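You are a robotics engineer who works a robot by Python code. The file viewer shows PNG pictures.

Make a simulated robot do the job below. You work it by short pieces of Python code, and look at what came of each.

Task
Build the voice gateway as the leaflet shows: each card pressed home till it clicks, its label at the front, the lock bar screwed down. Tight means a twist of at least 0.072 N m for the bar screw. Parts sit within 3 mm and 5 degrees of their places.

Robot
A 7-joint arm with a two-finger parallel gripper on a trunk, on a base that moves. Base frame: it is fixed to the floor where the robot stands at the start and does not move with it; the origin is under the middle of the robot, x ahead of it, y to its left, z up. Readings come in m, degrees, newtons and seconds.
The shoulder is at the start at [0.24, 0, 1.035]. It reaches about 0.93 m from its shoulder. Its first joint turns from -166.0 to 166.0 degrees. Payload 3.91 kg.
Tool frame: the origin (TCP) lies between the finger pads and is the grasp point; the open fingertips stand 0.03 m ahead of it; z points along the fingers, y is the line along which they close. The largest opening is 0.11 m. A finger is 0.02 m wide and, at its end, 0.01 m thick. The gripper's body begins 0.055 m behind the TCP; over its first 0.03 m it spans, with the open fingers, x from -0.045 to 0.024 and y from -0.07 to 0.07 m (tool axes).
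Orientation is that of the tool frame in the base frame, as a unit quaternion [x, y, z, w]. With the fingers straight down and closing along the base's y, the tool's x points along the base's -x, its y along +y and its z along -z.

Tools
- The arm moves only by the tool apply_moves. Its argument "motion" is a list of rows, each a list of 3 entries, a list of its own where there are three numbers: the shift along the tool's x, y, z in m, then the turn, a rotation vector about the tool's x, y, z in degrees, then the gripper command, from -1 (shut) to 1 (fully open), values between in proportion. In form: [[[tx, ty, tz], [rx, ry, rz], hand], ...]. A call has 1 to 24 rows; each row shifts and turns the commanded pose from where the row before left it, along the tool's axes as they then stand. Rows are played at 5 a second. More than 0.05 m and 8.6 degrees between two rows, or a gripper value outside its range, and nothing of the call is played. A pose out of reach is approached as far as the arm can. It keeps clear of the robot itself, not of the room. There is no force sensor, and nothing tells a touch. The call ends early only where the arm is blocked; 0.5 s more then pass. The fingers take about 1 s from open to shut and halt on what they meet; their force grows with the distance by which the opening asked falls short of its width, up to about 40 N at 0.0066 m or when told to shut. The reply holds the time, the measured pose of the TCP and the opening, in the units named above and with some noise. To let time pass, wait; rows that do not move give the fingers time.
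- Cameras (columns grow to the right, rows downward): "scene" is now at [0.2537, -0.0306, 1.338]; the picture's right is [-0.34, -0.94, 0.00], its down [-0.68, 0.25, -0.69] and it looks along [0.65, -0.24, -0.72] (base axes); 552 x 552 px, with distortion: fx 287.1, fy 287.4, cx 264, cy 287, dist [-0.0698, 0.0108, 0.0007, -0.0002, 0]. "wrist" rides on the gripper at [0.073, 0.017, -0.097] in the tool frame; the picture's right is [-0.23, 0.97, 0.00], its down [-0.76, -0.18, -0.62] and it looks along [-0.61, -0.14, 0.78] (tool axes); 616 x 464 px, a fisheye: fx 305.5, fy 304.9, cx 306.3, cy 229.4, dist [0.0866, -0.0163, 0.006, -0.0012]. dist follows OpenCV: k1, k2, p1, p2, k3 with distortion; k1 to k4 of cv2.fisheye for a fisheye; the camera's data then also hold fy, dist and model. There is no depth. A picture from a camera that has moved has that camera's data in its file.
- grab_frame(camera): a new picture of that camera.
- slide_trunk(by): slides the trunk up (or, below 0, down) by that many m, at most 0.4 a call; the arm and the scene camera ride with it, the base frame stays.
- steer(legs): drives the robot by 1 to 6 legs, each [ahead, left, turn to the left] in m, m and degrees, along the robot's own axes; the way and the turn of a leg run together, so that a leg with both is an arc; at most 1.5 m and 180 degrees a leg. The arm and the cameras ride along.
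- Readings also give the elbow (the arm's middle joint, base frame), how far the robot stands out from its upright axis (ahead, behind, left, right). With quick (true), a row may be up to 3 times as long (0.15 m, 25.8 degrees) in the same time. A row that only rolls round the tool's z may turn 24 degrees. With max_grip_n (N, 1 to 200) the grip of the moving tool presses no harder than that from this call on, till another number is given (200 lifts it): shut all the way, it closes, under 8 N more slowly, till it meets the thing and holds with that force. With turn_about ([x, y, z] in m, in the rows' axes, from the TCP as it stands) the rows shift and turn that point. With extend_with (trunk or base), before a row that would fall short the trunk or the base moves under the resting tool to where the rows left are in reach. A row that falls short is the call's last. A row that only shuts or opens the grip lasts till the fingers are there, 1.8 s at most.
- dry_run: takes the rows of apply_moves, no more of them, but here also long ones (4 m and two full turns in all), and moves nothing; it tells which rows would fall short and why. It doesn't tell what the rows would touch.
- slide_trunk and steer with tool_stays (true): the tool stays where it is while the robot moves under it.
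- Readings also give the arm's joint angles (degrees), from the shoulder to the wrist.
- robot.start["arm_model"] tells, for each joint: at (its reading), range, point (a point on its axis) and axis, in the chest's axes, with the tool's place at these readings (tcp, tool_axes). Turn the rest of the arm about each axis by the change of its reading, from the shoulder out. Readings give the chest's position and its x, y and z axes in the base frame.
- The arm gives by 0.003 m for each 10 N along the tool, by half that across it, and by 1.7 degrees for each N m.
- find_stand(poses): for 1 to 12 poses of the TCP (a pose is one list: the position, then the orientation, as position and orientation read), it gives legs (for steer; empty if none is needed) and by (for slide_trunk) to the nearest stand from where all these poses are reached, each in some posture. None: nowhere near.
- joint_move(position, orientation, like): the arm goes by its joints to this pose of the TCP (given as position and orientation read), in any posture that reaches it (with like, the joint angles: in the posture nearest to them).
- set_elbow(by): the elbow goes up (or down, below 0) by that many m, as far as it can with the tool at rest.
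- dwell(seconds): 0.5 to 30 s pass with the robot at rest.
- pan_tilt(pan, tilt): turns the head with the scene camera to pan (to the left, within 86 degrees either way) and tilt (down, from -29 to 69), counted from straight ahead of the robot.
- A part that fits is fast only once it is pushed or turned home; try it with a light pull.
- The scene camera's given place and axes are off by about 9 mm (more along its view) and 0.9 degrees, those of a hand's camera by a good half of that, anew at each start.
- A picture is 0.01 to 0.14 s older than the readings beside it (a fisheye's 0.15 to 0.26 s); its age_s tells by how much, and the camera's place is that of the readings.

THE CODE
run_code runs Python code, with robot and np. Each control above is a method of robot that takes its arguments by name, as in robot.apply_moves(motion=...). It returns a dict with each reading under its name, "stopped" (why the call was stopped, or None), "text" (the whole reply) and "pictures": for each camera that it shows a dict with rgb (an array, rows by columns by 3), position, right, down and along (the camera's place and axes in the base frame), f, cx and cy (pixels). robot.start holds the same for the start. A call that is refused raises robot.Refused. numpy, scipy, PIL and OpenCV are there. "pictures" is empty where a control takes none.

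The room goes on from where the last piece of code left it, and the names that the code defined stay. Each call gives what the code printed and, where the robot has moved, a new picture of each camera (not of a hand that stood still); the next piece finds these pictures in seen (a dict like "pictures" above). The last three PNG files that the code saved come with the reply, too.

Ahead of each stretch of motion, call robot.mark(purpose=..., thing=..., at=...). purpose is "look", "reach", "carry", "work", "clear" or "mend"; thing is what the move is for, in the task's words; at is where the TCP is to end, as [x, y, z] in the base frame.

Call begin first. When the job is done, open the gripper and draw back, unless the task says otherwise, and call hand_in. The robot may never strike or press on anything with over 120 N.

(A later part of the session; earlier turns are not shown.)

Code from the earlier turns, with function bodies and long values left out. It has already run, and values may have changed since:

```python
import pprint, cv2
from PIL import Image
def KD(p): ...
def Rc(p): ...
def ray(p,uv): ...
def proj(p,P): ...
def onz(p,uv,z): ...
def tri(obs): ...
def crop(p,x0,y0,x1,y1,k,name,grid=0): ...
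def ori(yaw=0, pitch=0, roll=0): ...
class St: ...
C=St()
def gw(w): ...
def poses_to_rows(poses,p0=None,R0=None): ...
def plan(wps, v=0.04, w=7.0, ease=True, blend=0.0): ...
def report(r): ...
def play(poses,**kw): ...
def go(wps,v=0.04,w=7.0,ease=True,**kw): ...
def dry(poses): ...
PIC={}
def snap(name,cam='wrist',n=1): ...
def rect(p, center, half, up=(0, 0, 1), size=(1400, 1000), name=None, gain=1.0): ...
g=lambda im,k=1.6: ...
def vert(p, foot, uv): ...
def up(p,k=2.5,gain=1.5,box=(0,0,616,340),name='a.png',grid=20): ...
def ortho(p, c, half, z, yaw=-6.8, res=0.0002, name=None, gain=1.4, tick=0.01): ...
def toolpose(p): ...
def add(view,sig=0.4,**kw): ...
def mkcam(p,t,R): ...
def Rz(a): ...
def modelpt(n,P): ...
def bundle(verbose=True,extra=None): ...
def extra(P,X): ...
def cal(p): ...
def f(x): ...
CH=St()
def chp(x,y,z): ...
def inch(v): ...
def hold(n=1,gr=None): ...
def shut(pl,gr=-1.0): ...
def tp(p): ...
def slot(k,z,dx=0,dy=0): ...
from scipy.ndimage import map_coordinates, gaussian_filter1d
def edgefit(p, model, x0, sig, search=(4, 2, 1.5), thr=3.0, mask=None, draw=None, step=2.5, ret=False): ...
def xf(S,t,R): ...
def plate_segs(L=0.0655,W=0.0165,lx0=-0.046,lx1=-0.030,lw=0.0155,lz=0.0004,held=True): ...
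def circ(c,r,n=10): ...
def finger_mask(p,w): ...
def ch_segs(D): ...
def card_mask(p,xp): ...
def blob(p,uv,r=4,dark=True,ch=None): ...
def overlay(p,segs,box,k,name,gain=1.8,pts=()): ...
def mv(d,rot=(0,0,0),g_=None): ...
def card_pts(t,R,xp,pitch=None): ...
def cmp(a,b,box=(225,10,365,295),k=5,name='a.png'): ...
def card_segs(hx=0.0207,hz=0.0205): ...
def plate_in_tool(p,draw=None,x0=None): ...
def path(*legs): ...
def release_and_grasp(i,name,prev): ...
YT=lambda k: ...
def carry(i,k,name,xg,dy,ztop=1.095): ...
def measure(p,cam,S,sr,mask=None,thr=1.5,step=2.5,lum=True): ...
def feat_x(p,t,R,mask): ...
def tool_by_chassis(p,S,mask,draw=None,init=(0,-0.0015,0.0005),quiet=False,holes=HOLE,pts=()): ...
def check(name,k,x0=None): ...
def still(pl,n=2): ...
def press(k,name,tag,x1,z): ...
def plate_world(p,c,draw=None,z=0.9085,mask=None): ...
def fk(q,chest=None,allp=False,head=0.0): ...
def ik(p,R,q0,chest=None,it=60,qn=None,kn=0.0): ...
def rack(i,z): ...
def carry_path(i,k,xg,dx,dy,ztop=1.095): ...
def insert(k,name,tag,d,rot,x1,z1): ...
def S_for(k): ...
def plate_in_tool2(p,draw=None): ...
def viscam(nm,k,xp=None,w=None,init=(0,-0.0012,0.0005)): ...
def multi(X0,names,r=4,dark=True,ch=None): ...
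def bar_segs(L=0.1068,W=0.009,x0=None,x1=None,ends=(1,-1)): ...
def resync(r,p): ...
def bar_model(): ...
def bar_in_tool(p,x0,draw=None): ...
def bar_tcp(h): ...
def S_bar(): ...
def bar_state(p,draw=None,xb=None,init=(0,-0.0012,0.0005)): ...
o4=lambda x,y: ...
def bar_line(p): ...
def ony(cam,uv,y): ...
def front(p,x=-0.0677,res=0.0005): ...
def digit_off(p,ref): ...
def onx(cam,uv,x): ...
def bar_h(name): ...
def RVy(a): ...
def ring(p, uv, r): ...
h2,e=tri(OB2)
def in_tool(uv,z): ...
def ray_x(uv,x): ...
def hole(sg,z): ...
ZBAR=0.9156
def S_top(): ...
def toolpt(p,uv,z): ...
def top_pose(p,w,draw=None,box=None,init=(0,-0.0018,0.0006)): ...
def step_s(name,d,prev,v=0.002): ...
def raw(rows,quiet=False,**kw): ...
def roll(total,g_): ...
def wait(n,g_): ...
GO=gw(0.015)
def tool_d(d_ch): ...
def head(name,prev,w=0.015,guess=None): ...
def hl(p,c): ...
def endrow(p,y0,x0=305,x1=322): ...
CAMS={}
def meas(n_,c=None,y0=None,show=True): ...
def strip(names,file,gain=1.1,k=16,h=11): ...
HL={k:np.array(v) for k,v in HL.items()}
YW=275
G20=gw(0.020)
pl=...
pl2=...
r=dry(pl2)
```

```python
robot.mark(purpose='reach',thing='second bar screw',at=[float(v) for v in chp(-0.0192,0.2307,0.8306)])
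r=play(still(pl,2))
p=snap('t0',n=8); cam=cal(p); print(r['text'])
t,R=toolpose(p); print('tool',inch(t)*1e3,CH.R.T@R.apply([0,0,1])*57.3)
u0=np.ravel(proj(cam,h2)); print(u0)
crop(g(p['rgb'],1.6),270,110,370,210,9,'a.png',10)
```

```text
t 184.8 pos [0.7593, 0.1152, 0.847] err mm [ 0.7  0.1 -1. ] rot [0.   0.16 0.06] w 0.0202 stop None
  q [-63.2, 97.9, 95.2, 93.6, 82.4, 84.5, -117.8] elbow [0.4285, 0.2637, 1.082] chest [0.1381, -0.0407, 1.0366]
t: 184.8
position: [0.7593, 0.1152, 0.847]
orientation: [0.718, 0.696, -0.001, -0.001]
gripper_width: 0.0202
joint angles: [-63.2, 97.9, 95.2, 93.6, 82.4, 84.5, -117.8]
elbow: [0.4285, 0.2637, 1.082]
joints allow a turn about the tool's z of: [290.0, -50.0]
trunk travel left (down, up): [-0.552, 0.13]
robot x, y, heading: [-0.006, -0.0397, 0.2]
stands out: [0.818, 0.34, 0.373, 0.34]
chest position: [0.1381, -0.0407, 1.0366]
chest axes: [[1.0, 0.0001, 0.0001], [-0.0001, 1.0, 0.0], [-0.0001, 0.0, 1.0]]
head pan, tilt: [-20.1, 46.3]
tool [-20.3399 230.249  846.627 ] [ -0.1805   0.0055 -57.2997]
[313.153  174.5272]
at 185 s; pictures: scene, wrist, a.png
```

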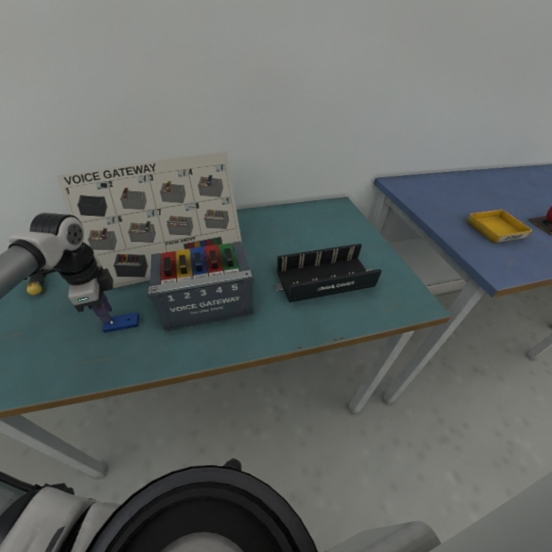

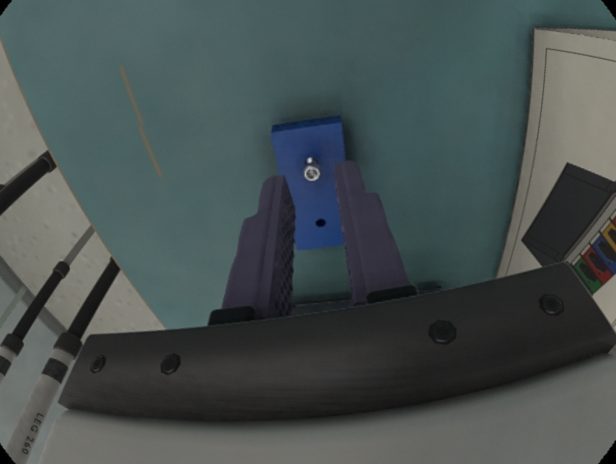

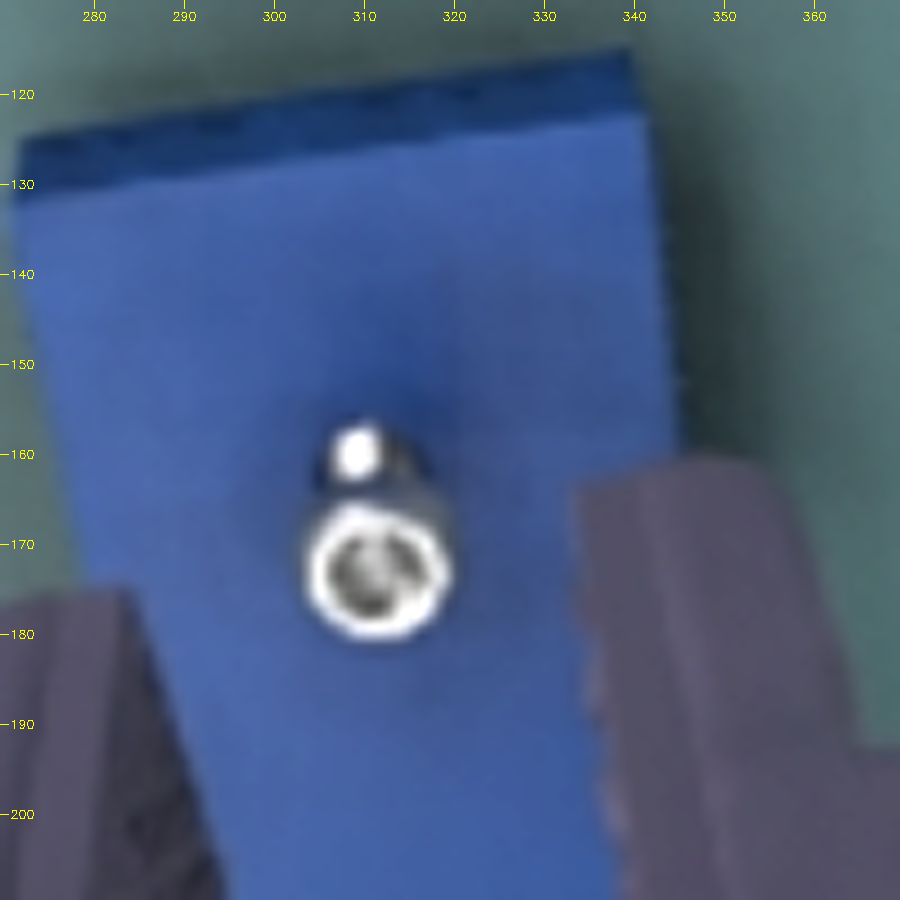

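```python
uv,el=ring(p,(311.4,173.2),7.5); print(uv,el)
for z in (0.0425,0.0435,0.0445): print(z,in_tool(uv,z))
print([ (k,(inch(PIC[k]['cmd'][0])*1e3).round(1)) for k in ('s0','s1','s2','s3','s4','s5','s6','s7','s8')])
Image.fromarray(np.hstack([crop(g(PIC[n_]['rgb'],1.6),285,140,345,215,6,'a.png',10) for n_ in('s0','s1','s2','s3','s4')])).save('a.png')
uv0,el0=ring(PIC['s0'],(311.4,173.2),7.5); print(uv0,el0)
```

```text
[311.3387 173.0774] (14.410416603088379, 15.466472625732422)
0.0425 [ 0.2368 -0.3012 42.5   ]
0.0435 [-0.2815 -0.4041 43.5   ]
0.0445 [-0.7999 -0.507  44.5   ]
[('s0', array([-19.7, 192. , 848. ])), ('s1', array([-19.4, 190.8, 830.6])), ('s2', array([-18.7, 190.8, 830.6])), ('s3', array([-18.7, 190.8, 855.6])), ('s4', array([-57.7,  98.3, 966.3])), ('s5', array([-58.6,  97.8, 957.3])), ('s6', array([-58.6,  97.8, 952.3])), ('s7', array([-58.6,  97.8, 952.3])), ('s8', array([-58.6,  97.8, 952.3]))]
[314.1949 172.1699] (13.59543228149414, 15.638415336608887)
at 185 s; pictures: a.png
```

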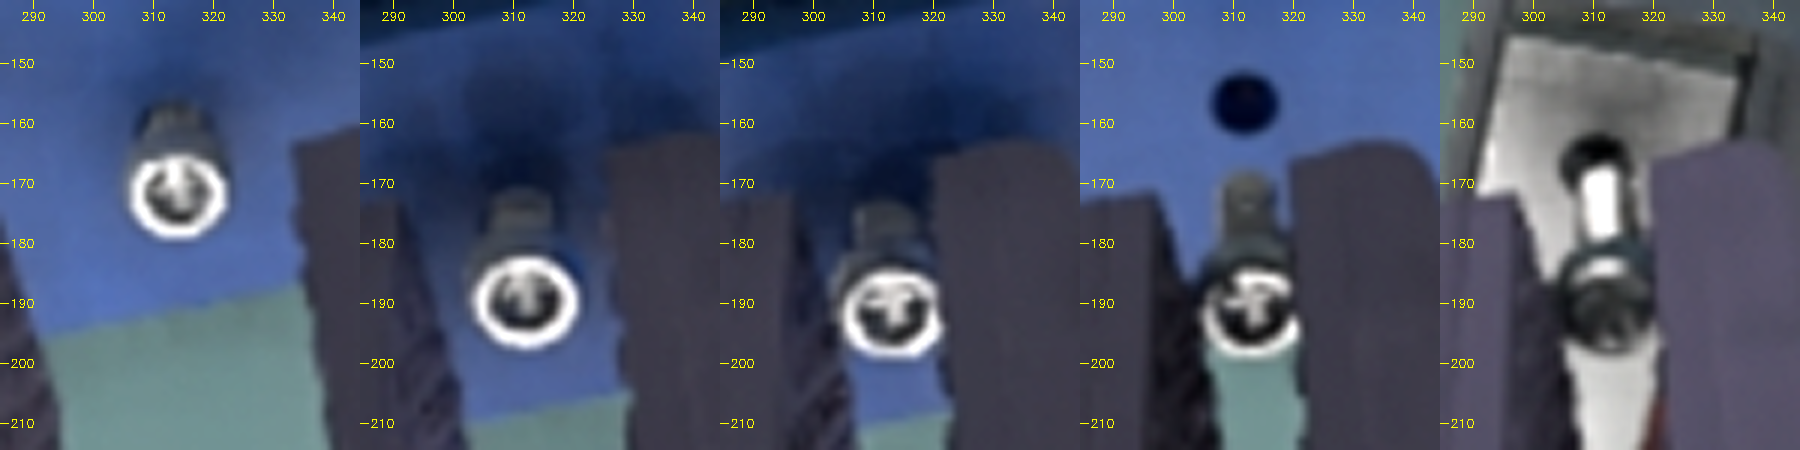

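```python
r=play(still(plan([(chp(-0.0195,0.2307,0.8306),None,gw(0.016))],v=0.008,ease=False),2))
p=snap('t1',n=8); t,R=toolpose(p); print('tool',inch(t)*1e3,CH.R.T@R.apply([0,0,1])*57.3)
uv,el=ring(p,(312.5,190.5),8); print(uv,el)
for z in (0.025,0.0256,0.0262): print(z,in_tool(uv,z))
Image.fromarray(np.hstack([crop(g(PIC[n_]['rgb'],1.6),285,140,345,215,10,'a.png',10) for n_ in('s1','t1')])).save('a.png')
```

```text
t 185.9 pos [0.758, 0.1139, 0.8296] err mm [-0.4 -1.2 -1. ] rot [0.   0.16 0.06] w 0.0163 stop None
  q [-63.0, 96.7, 96.6, 93.7, 83.7, 83.2, -118.1] elbow [0.4318, 0.2638, 1.0747] chest [0.1381, -0.0407, 1.0366]
tool [-21.256  229.9851 829.1006] [ -0.2274   0.0327 -57.2995]
[311.9666 189.7338] (15.685503959655762, 17.136369705200195)
0.025 [ 1.2017 -0.0915 25.    ]
0.0256 [ 0.8485 -0.1615 25.6   ]
0.0262 [ 0.4953 -0.2315 26.2   ]
at 186 s; pictures: scene, wrist, a.png
```

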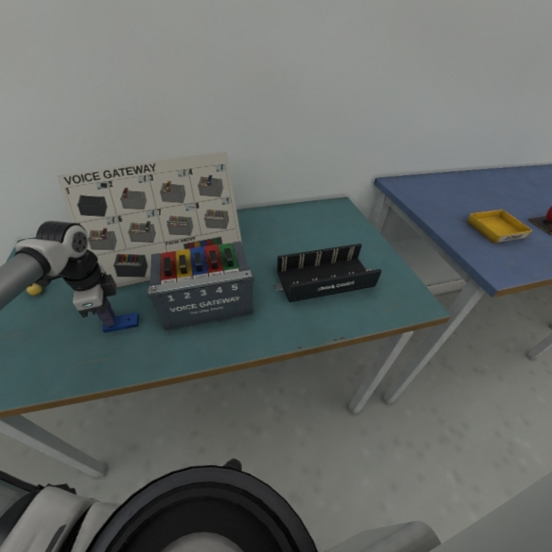

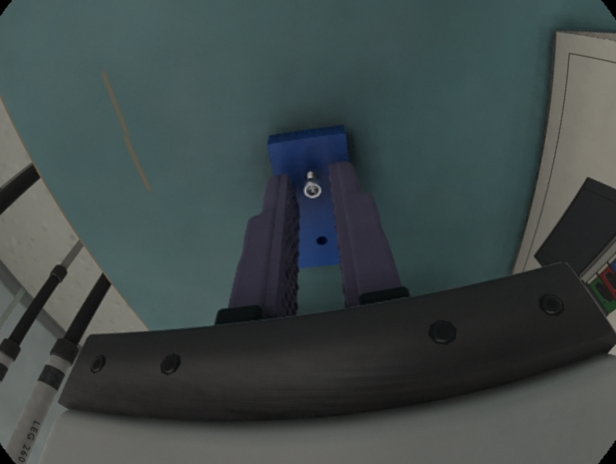

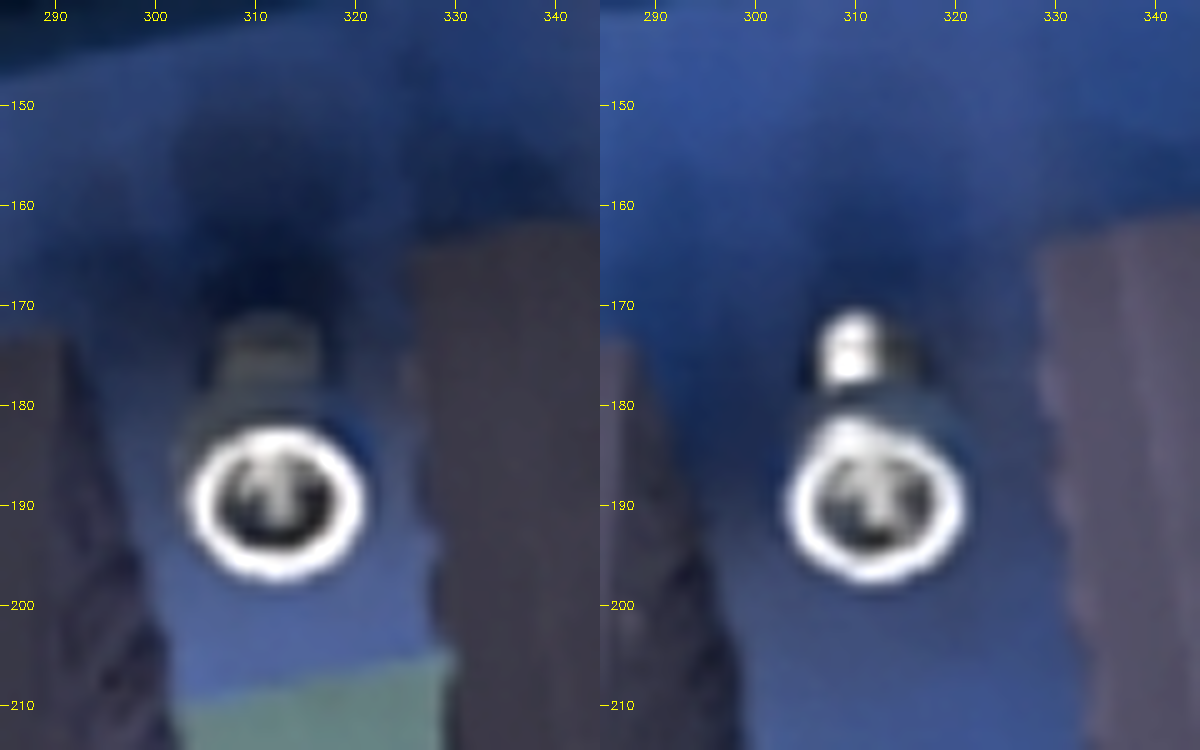

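```python
r=raw([[tool_d((0,0.7,0)),[0,0,0],C.g]]+wait(1,-1)+wait(1,-1),max_grip_n=20)
p=snap('t2',n=4)
assert 0.006<r['gripper_width']<0.011
robot.mark(purpose='carry',thing='second bar screw',at=[float(v) for v in hole(-1,0.952)])
r=play(still(plan([mv((0,0,25))],v=0.009,ease=False),1))
p=snap('t3',n=8)
Image.fromarray(np.hstack([crop(g(PIC[n_]['rgb'],1.6),285,140,345,215,8,'a.png',10) for n_ in('s3','t2','t3')])).save('a.png')
pl=path(([(chp(-0.021,0.228,0.885),None,None),(chp(-0.028,0.215,0.935),None,None),(chp(-0.042,0.180,0.975),None,None),(chp(-0.055,0.120,0.990),RVy(274),None),(chp(-0.058,-0.050,0.990),RVy(270),None)],0.04),
        ([(chp(-0.058,-0.086,0.983),RVy(270),None)],0.022),([(chp(-0.0580,-0.0950,0.9663),RVy(270),None)],0.011))
print(len(pl)); dry(pl)
```

```text
t 187.2 pos [0.7581, 0.1152, 0.8316] err mm [-0.3 -0.6  1. ] rot [0.   0.16 0.06] w 0.0079 stop None
  q [-63.0, 96.6, 96.6, 93.6, 83.7, 83.2, -118.0] elbow [0.4291, 0.2622, 1.074] chest [0.1382, -0.0407, 1.0366]
t 188.3 pos [0.7591, 0.1158, 0.8551] err mm [ 0.7  0.  -0.5] rot [0.16 0.16 0.06] w 0.0079 stop None
  q [-63.2, 98.5, 94.8, 93.4, 81.7, 84.9, -117.7] elbow [0.431, 0.2625, 1.0877] chest [0.1382, -0.0407, 1.0366]
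14
every row is in reach
at 188 s; pictures: scene, wrist, a.png
```

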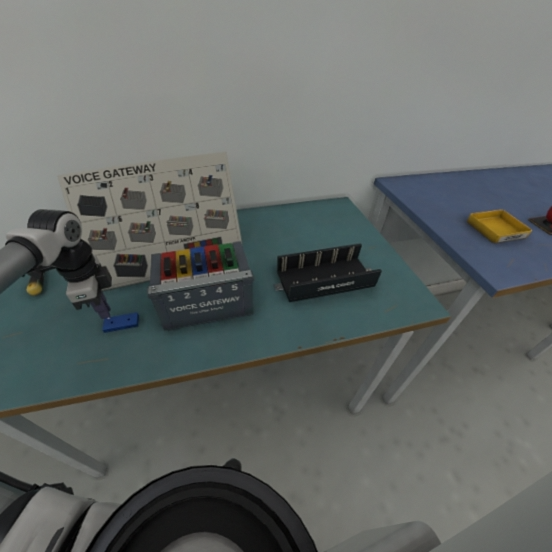

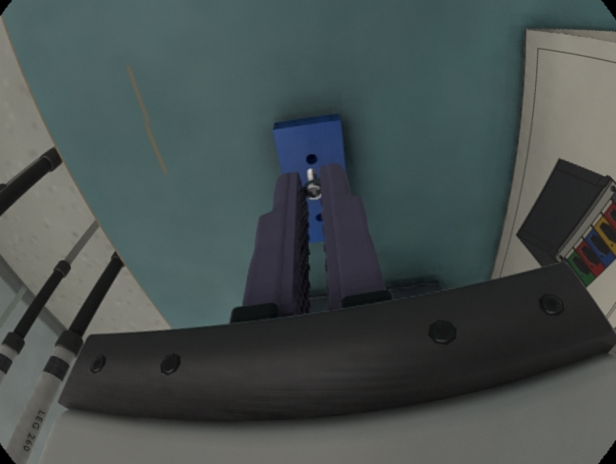

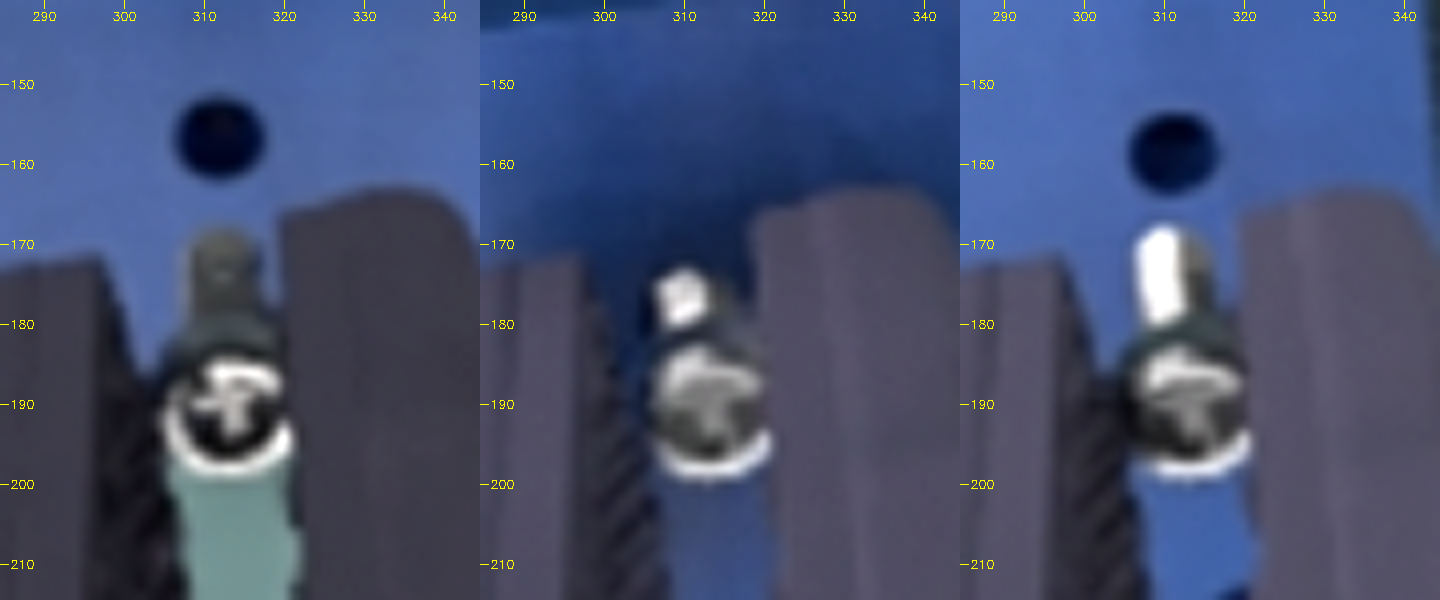

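```python
r=play(still(pl,2)); print(r['text'])
p=snap('t4',n=8); t,R,cam=top_pose(p,0.0085,draw='b.png',box=(200,80,460,320))
print('tip',inch(t+R.apply([0,0,0.0443]))*1e3)
Image.fromarray(np.hstack([crop(g(PIC[n_]['rgb'],1.6),280,135,345,210,10,'a.png',10) for n_ in('s4','t4')])).save('a.png')
```

```text
t 191.6 pos [0.6803, -0.2044, 0.9657] err mm [-1.  -0.7 -0.6] rot [ 0.15 -0.17  0.2 ] w 0.0079 stop None
  q [-35.4, 109.5, 84.6, 105.9, 70.0, 89.7, -154.7] elbow [0.5331, 0.1292, 1.1615] chest [0.1381, -0.0407, 1.037]
t: 191.6
position: [0.6803, -0.2044, 0.9657]
orientation: [0.747, 0.665, 0.002, 0.0]
gripper_width: 0.0079
joint angles: [-35.4, 109.5, 84.6, 105.9, 70.0, 89.7, -154.7]
elbow: [0.5331, 0.1292, 1.1615]
joints allow a turn about the tool's z of: [330.0, -20.0]
trunk travel left (down, up): [-0.552, 0.13]
robot x, y, heading: [-0.006, -0.0397, 0.2]
stands out: [0.741, 0.34, 0.34, 0.34]
chest position: [0.1381, -0.0407, 1.037]
chest axes: [[1.0, 0.0001, 0.0001], [-0.0001, 1.0, -0.0001], [-0.0001, 0.0001, 1.0]]
head pan, tilt: [-20.1, 46.3]
shift mm [ 0.07 -0.21  1.52] deg [-1.22  0.88 -0.1 ] n 259 med 0.24 [0.02, 0.21, -0.3, 0.08, 0.33, -0.22, 0.24, -0.3, -0.47] holes None
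tool [-57.78 -94.64 966.8 ] tilt [-0.6 -1.1] cmd [-58.  -95.  966.3]
tip [-58.244  -95.4908 922.5121]
at 192 s; pictures: scene, wrist, b.png, a.png
```

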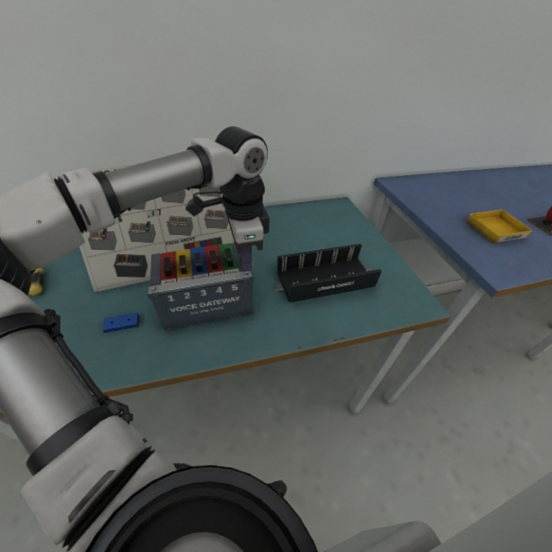

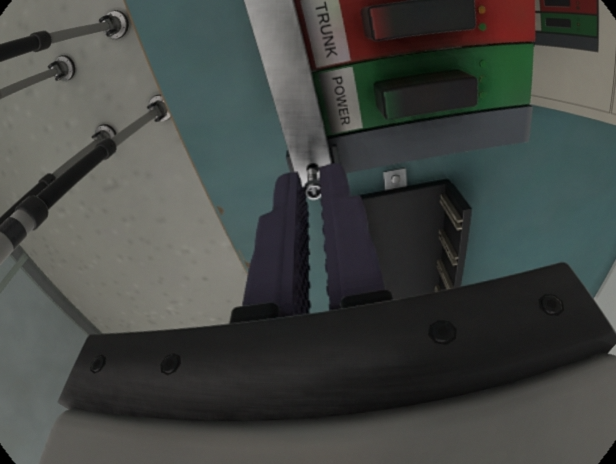

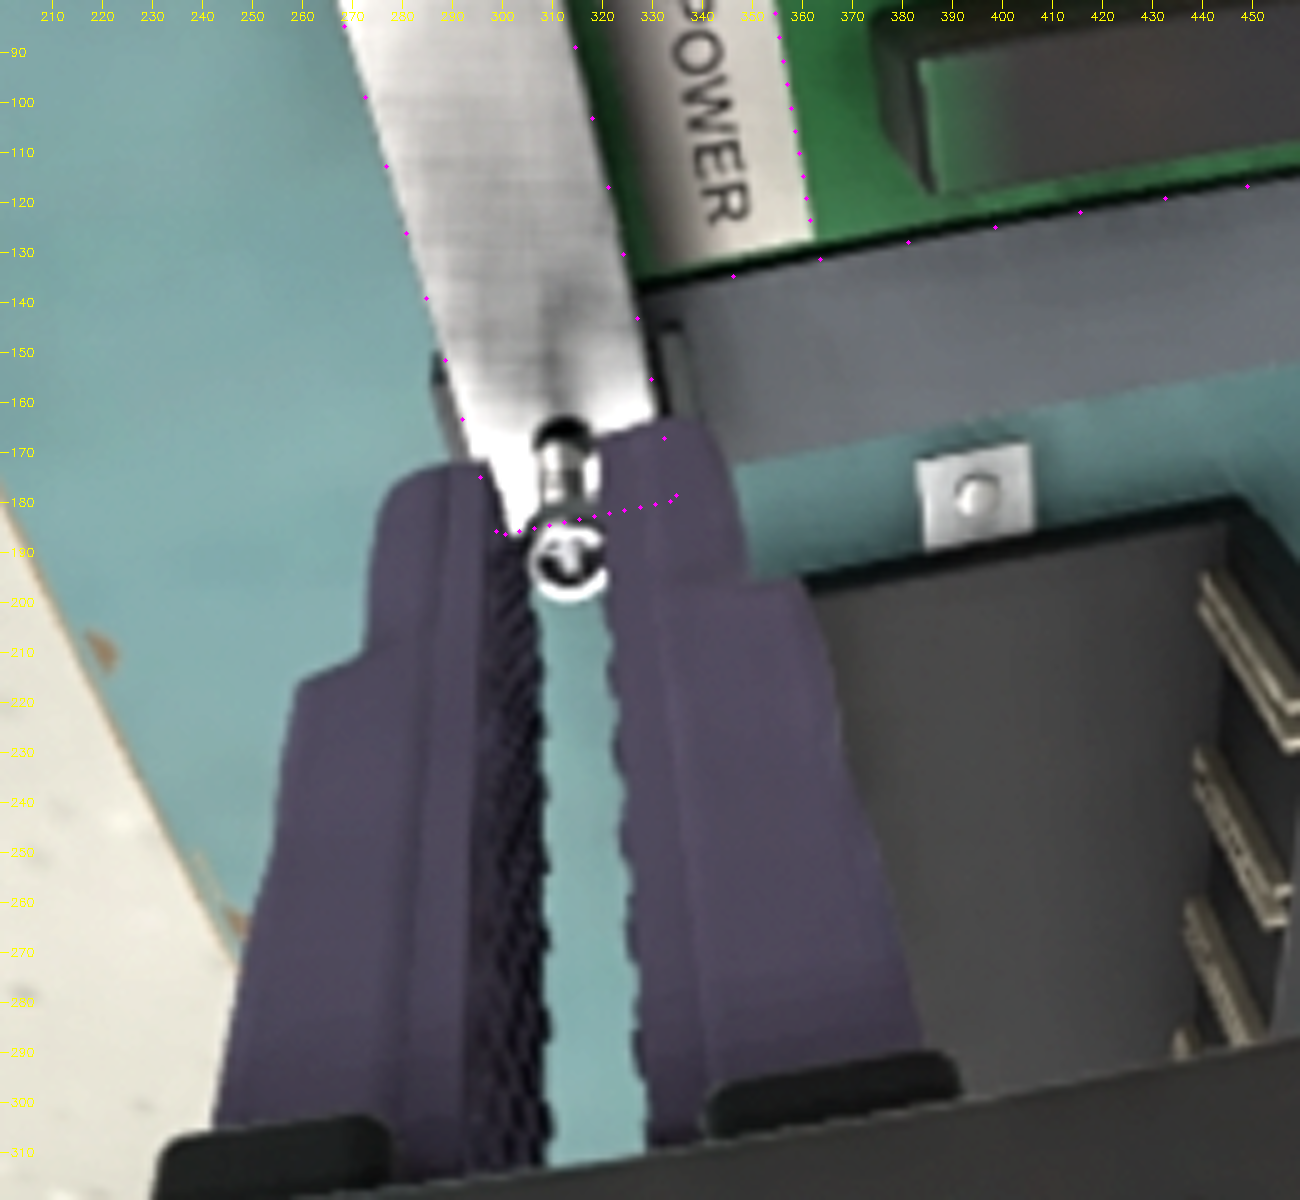

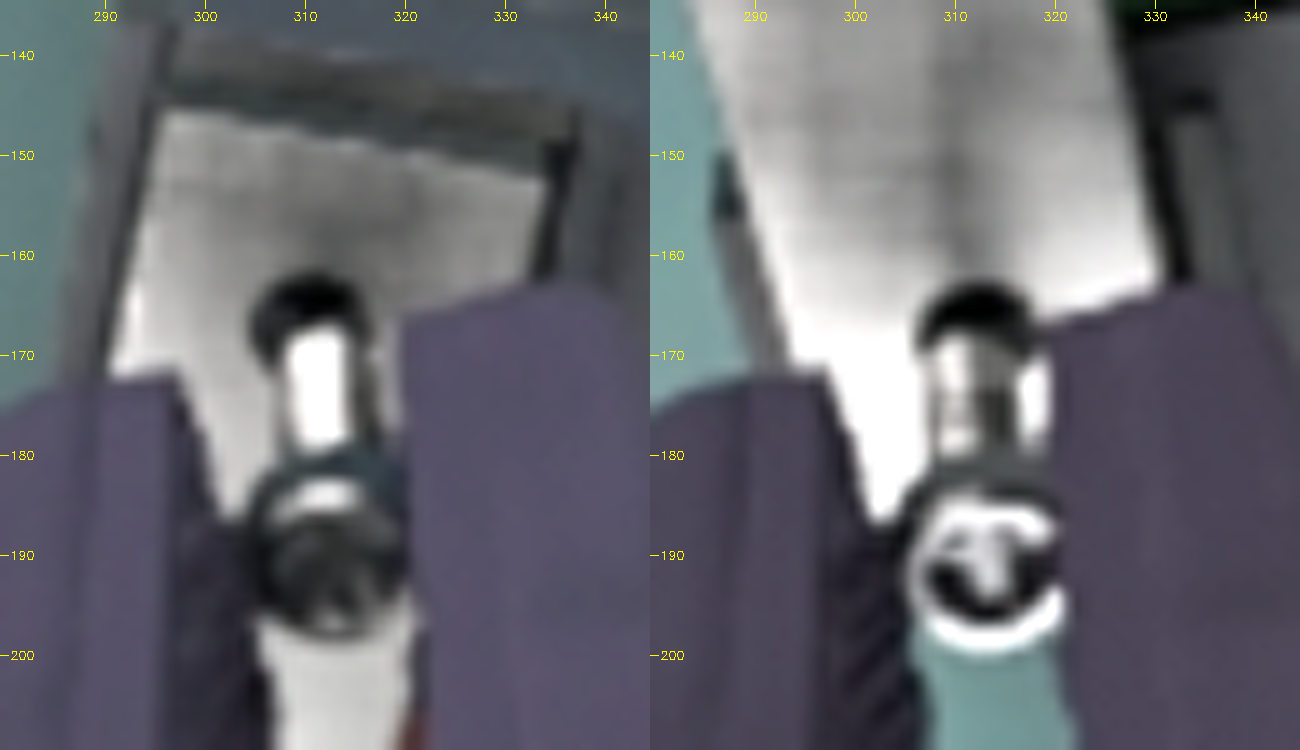

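```python
def dark_circle(p,uv,r,a0,a1):
    im=p['rgb'].astype(float).mean(2); uv=np.array(uv,float)
    a=np.radians(np.linspace(a0,a1,25)); d=np.arange(r*0.6,r*1.5,0.05); Q=uv+d[None,:,None]*np.c_[np.cos(a),np.sin(a)][:,None]
    pr=map_coordinates(im,[Q[...,1],Q[...,0]],order=3); k=gaussian_filter1d(pr,6,axis=1,order=1,mode='nearest').argmax(1)
    return Q[np.arange(25),k]
from scipy.optimize import least_squares
def fitc(E,z,r=None):
    P=np.array([in_tool(e,z)[:2] for e in E]); f=least_squares(lambda x:np.linalg.norm(P-x[:2],axis=1)-(x[2] if r is None else r),[*P.mean(0),3.0],loss='soft_l1',f_scale=0.1); return f.x.round(2),np.std(f.fun).round(2)
E=dark_circle(PIC['t4'],(311.9,168),5.7,165,350)
for z in (0.049,0.050,0.051): print(z,fitc(E,z))
E4=dark_circle(PIC['s4'],(310.4,167.2),5.7,150,360)
for z in (0.049,0.050): print('s4',z,fitc(E4,z))
t,R,cam=top_pose(PIC['s4'],0.0085)
# bar width for the range
def bar_w(p,z,rows):
    im=p['rgb'].astype(float)[...,0]; out=[]
    for y,xl,xr in rows:
        e=[]
        for x0,s in((xl,1),(xr,-1)):
            xs=np.arange(x0-4,x0+4,0.05); pr=map_coordinates(im,[np.full_like(xs,y),xs],order=3); e.append(in_tool((xs[(s*gaussian_filter1d(pr,8,order=1,mode='nearest')).argmax()],y),z)[:2])
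        out.append(e)
    out=np.array(out); return out
o=bar_w(PIC['t4'],0.050,[(y,268+(y-85)*0.30,313+(y-85)*0.235) for y in range(90,146,5)])
kl=np.polyfit(o[:,0,0],o[:,0,1],1); kr=np.polyfit(o[:,1,0],o[:,1,1],1); print(kl,kr,np.polyval(kr,20)-np.polyval(kl,20))
print(inch(toolpose(PIC['t4'])[0])*1e3, 'tip',in_tool((311.6,172.2),0.0443),'head',in_tool((312.9,191.5),0.0256))
```

```text
0.049 (array([-0.7 ,  0.11,  3.23]), np.float64(0.11))
0.05 (array([-1.2 ,  0.02,  3.25]), np.float64(0.11))
0.051 (array([-1.71, -0.08,  3.27]), np.float64(0.11))
s4 0.049 (array([ 0.11, -0.64,  3.09]), np.float64(0.06))
s4 0.05 (array([-0.38, -0.74,  3.11]), np.float64(0.06))
shift mm [ 0.33 -3.01  0.27] deg [ 0.68  0.2  -0.29] n 107 med 0.22 [0.1, -0.43, -0.73, -0.02, 0.94, 0.51, -0.23, -0.2] holes None
tool [-57.36  95.92 965.03] tilt [-0.28  0.75] cmd [-58.  -95.  966.3]
[ 0.001  -9.3157] [-0.007 10.152] 19.308011368262356
[-57.8805 -94.4432 965.2863] tip [-0.2485 -0.2505 44.3   ] head [-0.1379  0.0359 25.6   ]
at 192 s; pictures: none, as the robot has not moved
```

```python
r=play(still(plan([mv((0.3,-1.1,-2.0)),mv((0.3,-1.1,-4.3))],v=0.0025,ease=False),2))
p=snap('t5',n=8); print(inch(toolpose(p)[0])*1e3)
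E=dark_circle(p,(311.9,171.5),5.9,175,345)
for z in (0.045,0.046): print(z,fitc(E,z,3.2))
Image.fromarray(np.hstack([crop(g(PIC[n_]['rgb'],1.4),290,150,335,205,14,'a.png',5) for n_ in('t4','t5')])).save('a.png')
```

```text
t 192.5 pos [0.682, -0.2052, 0.963] err mm [ 0.5 -0.4  1. ] rot [ 0.15 -0.17  0.2 ] w 0.0079 stop None
  q [-35.1, 109.2, 85.1, 105.9, 70.4, 89.3, -154.9] elbow [0.5358, 0.1259, 1.1611] chest [0.1381, -0.0407, 1.037]
[-57.9881 -95.2779 959.913 ]
0.045 (array([-0.19, -0.72,  3.  ]), np.float64(0.08))
0.046 (array([-0.68, -0.82,  3.  ]), np.float64(0.08))
at 193 s; pictures: scene, wrist, a.png
```

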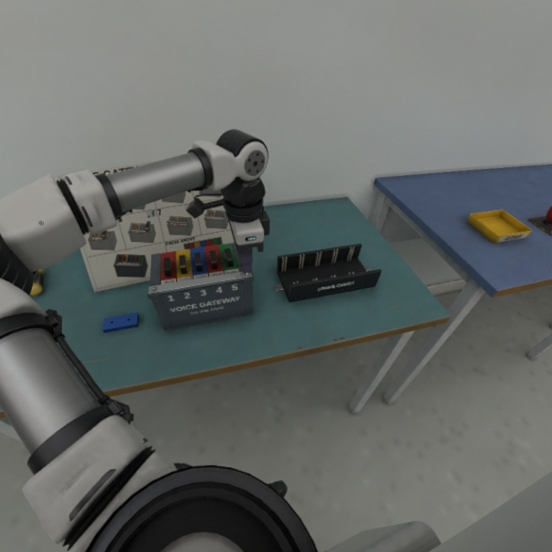

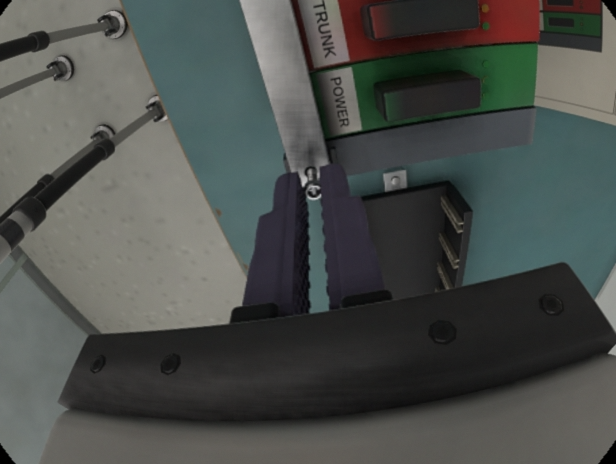

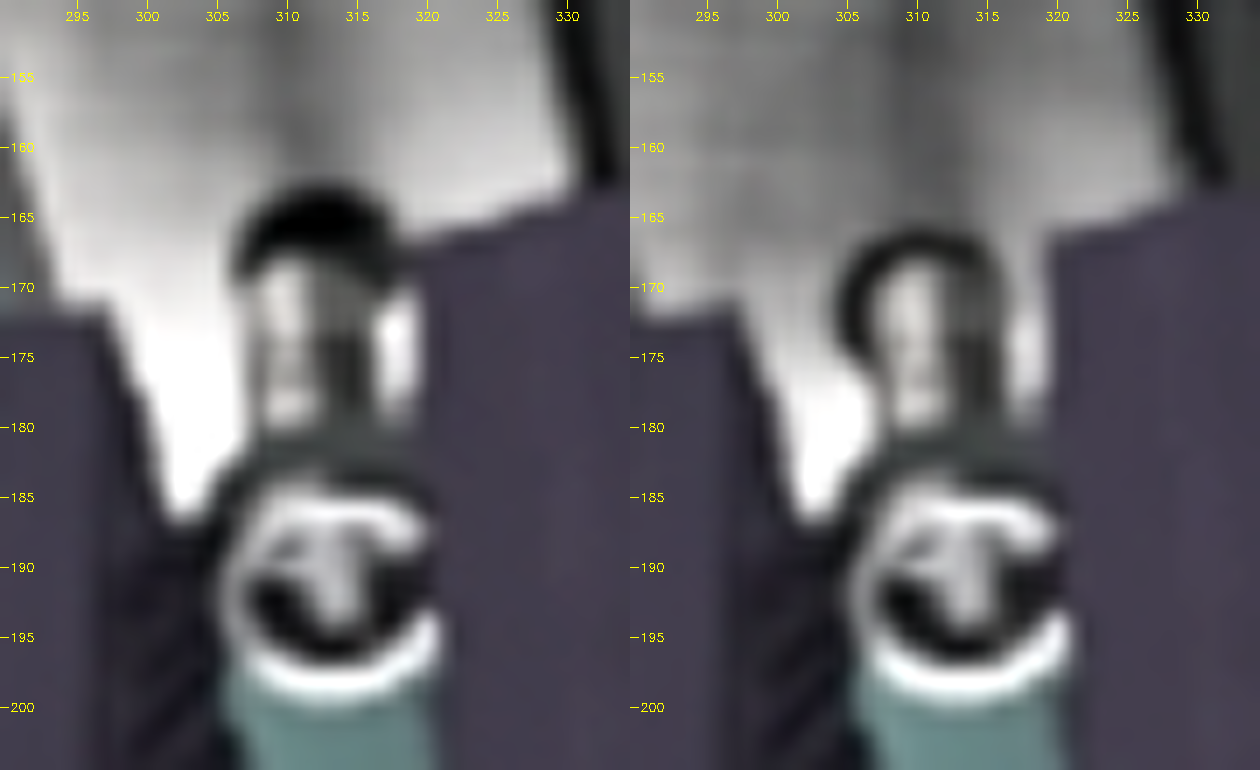

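```python
r=play(still(plan([mv((-0.65,-0.1,-0.3)),mv((-0.65,-0.1,-4.5))],v=0.0016,ease=False),2))
p=snap('t6',n=8); print(inch(toolpose(p)[0])*1e3,inch(C.p)*1e3)
Image.fromarray(np.hstack([crop(g(PIC[n_]['rgb'],1.4),285,140,345,205,11,'a.png',5) for n_ in('t5','t6')])).save('a.png')
def shift(a,b,box):
    x0,y0,x1,y1=box; A=PIC[a]['rgb'].astype(np.float32).mean(2); B=PIC[b]['rgb'].astype(np.float32).mean(2)
    A=cv2.resize(A,None,fx=5,fy=5,interpolation=cv2.INTER_CUBIC);B=cv2.resize(B,None,fx=5,fy=5,interpolation=cv2.INTER_CUBIC)
    m=cv2.matchTemplate(B[(y0-14)*5:(y1+14)*5,(x0-14)*5:(x1+14)*5],A[y0*5:y1*5,x0*5:x1*5],cv2.TM_CCOEFF_NORMED); k=np.unravel_index(m.argmax(),m.shape); return (k[1]-70)/5,(k[0]-70)/5,round(float(m.max()),3)
print(shift('t4','t5',(325,110,365,150)),shift('t5','t6',(325,110,365,150)))
```

```text
t 193.8 pos [0.6805, -0.2042, 0.9564] err mm [-0.3  0.6 -1.1] rot [ 0.15 -0.17  0.2 ] w 0.0079 stop None
  q [-35.2, 108.9, 85.5, 106.4, 70.8, 88.9, -155.1] elbow [0.5336, 0.127, 1.1596] chest [0.1381, -0.0407, 1.037]
[-58.3179 -95.815  954.4928] [-58.35 -96.2  957.5 ]
(np.float64(-1.0), np.float64(2.2), 0.987) (np.float64(3.4), np.float64(4.0), 0.99)
at 194 s; pictures: scene, wrist, a.png
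```

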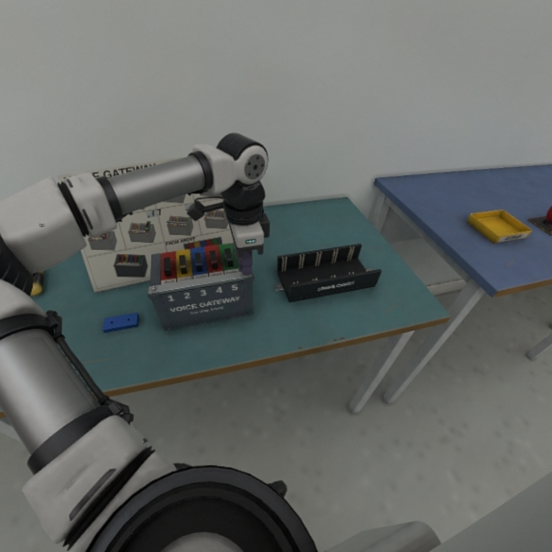

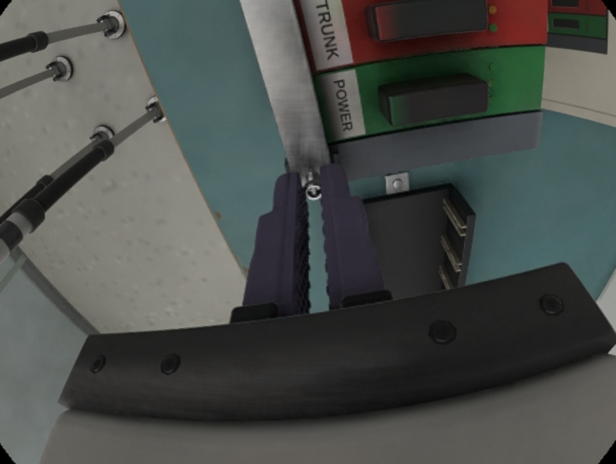

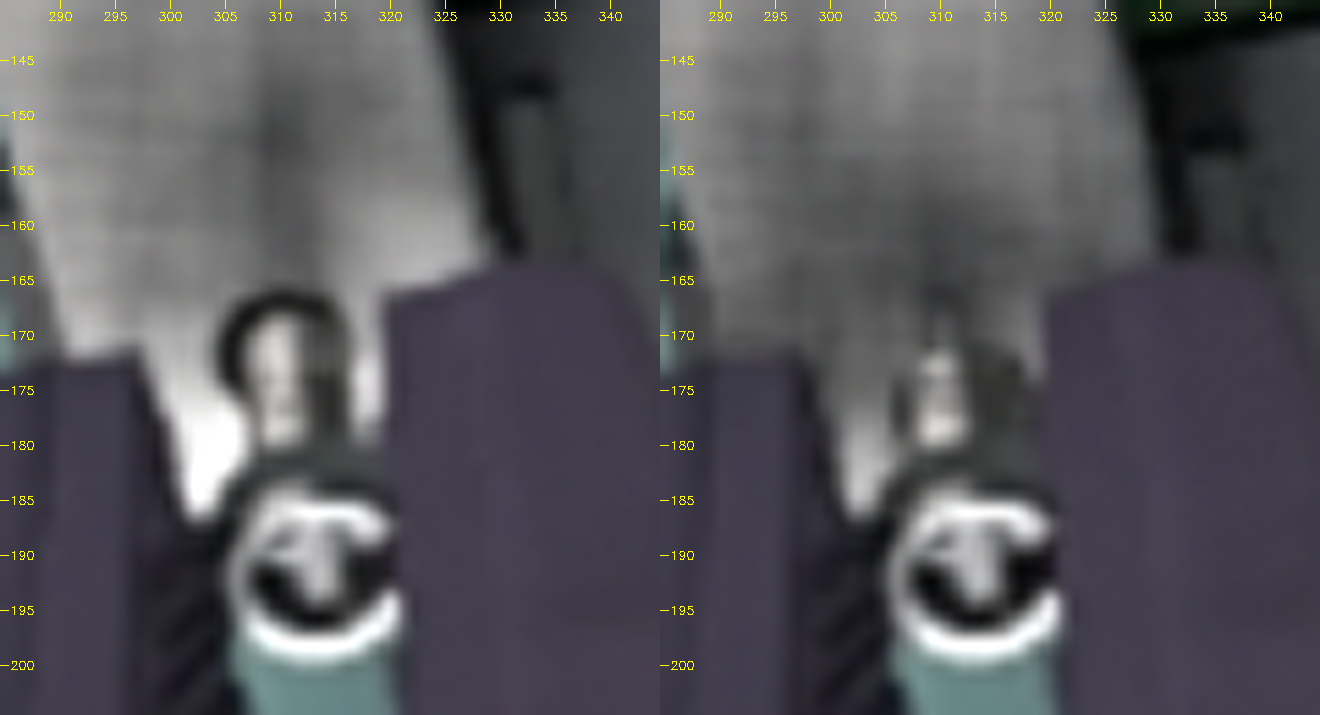

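```python
r=play(still(plan([mv((0.1,0,-5.5))],v=0.002,ease=False),2))
p=snap('t7',n=8); print(inch(toolpose(p)[0])*1e3,inch(C.p)*1e3)
Image.fromarray(np.hstack([crop(g(PIC[n_]['rgb'],1.6),285,140,345,205,11,'a.png',5) for n_ in('t6','t7')])).save('a.png')
print(shift('t6','t7',(325,110,365,150)),shift('t5','t6',(380,75,480,120)),shift('t6','t7',(380,75,480,120)))
for n_ in('t4','t5','t6','t7'): top_pose(PIC[n_],0.0085,init=(0,0,0))
```

```text
t 194.9 pos [0.6795, -0.205, 0.9537] err mm [-1.4 -0.1  1.7] rot [ 0.07 -0.25  0.2 ] w 0.0079 stop None
  q [-35.3, 108.8, 85.8, 106.6, 71.0, 88.6, -155.2] elbow [0.536, 0.1282, 1.1565] chest [0.1379, -0.0406, 1.0371]
[-59.0108 -95.9071 952.7871] [-58.25 -96.2  952.  ]
(np.float64(1.8), np.float64(1.4), 0.994) (np.float64(5.0), np.float64(4.0), 0.976) (np.float64(2.6), np.float64(1.2), 0.992)
shift mm [ 0.07 -0.16  1.53] deg [-1.25  0.88 -0.11] n 259 med 0.23 [0.03, 0.2, -0.29, 0.08, 0.33, -0.21, 0.24, -0.3, -0.46] holes None
tool [-57.79 -94.6  966.81] tilt [-0.59 -1.13] cmd [-58.25 -96.2  952.  ]
shift mm [ 1.34 -0.33  2.71] deg [-1.11  1.06 -0.15] n 267 med 0.26 [-0.09, 0.08, -0.36, 0.19, 0.25, -0.24, 0.18, -0.19, 0.51] holes None
tool [-56.62 -95.45 962.63] tilt [-0.85 -1.17] cmd [-58.25 -96.2  952.  ]
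shift mm [0.69 1.32 3.12] deg [-1.85  1.02 -0.14] n 264 med 0.24 [0.02, 0.11, -0.54, 0.21, 0.37, -0.22, 0.17, -0.29, -1.42] holes None
tool [-57.79 -94.43 957.61] tilt [-0.66 -1.74] cmd [-58.25 -96.2  952.  ]
shift mm [0.7  1.34 2.59] deg [-1.65  0.9  -0.23] n 260 med 0.24 [0.06, 0.04, -0.52, 0.18, 0.42, -0.16, 0.06, -0.21, -1.08] holes None
tool [-58.47 -94.5  955.38] tilt [-0.55 -1.69] cmd [-58.25 -96.2  952.  ]
at 195 s; pictures: scene, wrist, a.png
```

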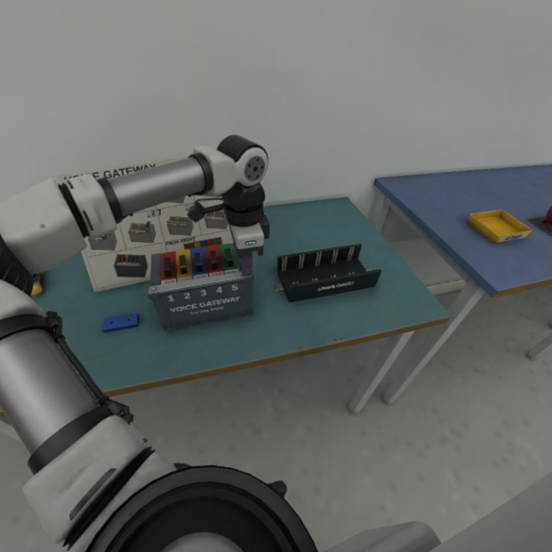

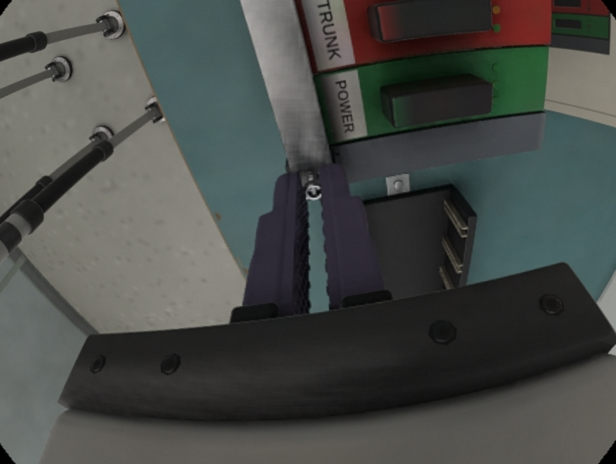

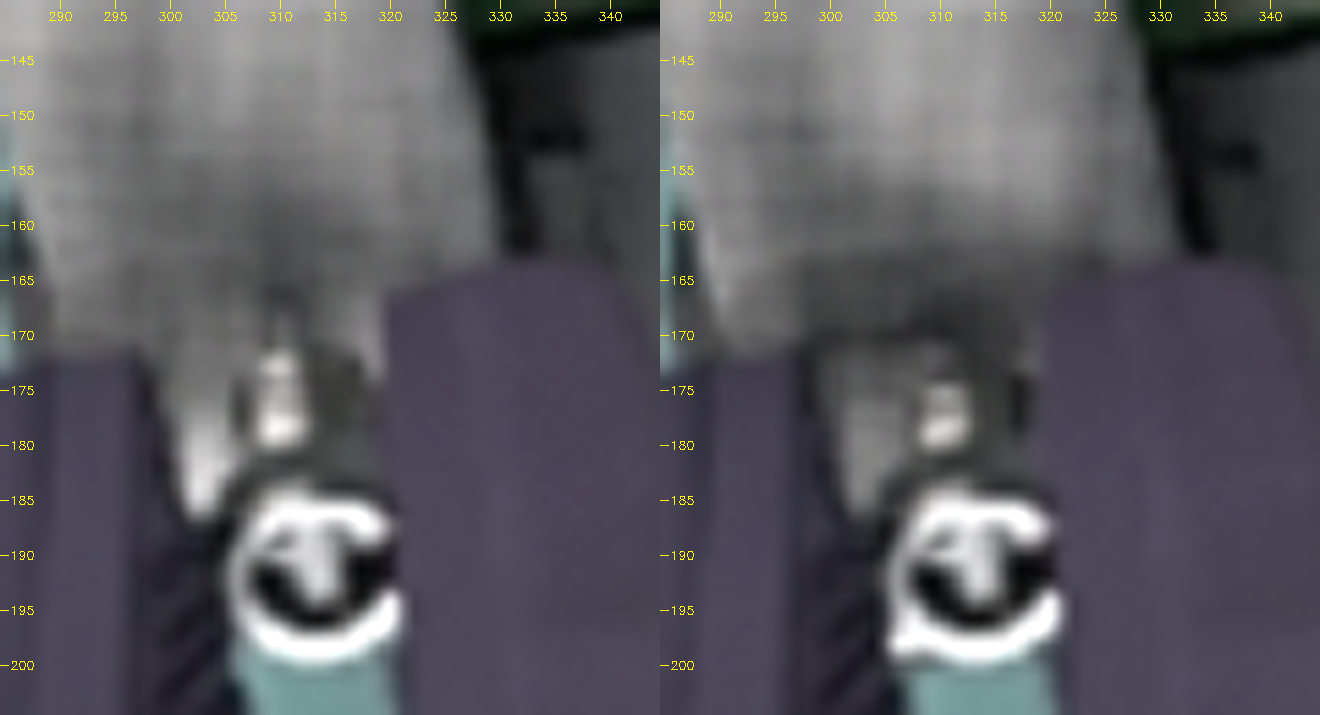

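```python
robot.mark(purpose='work',thing='right bar screw',at=[float(v) for v in hole(-1,0.950)])
r=raw(roll(312,-1)+wait(2,-1))
p=snap('t8',n=8); print(inch(toolpose(p)[0])*1e3,inch(C.p)*1e3)
Image.fromarray(np.hstack([crop(g(PIC[n_]['rgb'],1.6),285,140,345,215,9,'a.png',5) for n_ in('s6','s7','t8')])).save('a.png')
for n_ in('s6','s7','t7','t8'): print(n_,(inch(toolpose(PIC[n_])[0])*1e3).round(2))
top_pose(p,0.0085,init=(0,0,0),draw='b.png',box=(200,80,460,320))
```

```text
t 198.2 pos [0.6797, -0.2048, 0.9498] err mm [-1.2  0.1 -2.2] rot [-0.25 -0.27  0.07] w 0.008 stop None
  q [-33.8, 97.3, 78.1, 106.9, 79.5, 98.9, 154.1] elbow [0.5487, 0.1294, 1.0899] chest [0.1372, -0.0397, 1.0377]
[-59.6064 -95.4476 948.8444] [-58.25 -96.2  952.  ]
s6 [-59.06  97.73 952.26]
s7 [-58.54  98.5  949.74]
t7 [-59.01 -95.91 952.79]
t8 [-59.61 -95.45 948.84]
shift mm [1.45 1.86 2.91] deg [-2.08  0.76 -0.73] n 260 med 0.25 [0.08, 0.7, -0.8, 0.15, 0.05, 0.11, 0.4, -0.04, -0.09, -0.18, -0.98] holes None
tool [-58.39 -93.43 951.76] tilt [-0.33 -2.34] cmd [-58.25 -96.2  952.  ]
at 198 s; pictures: scene, wrist, a.png, b.png
```

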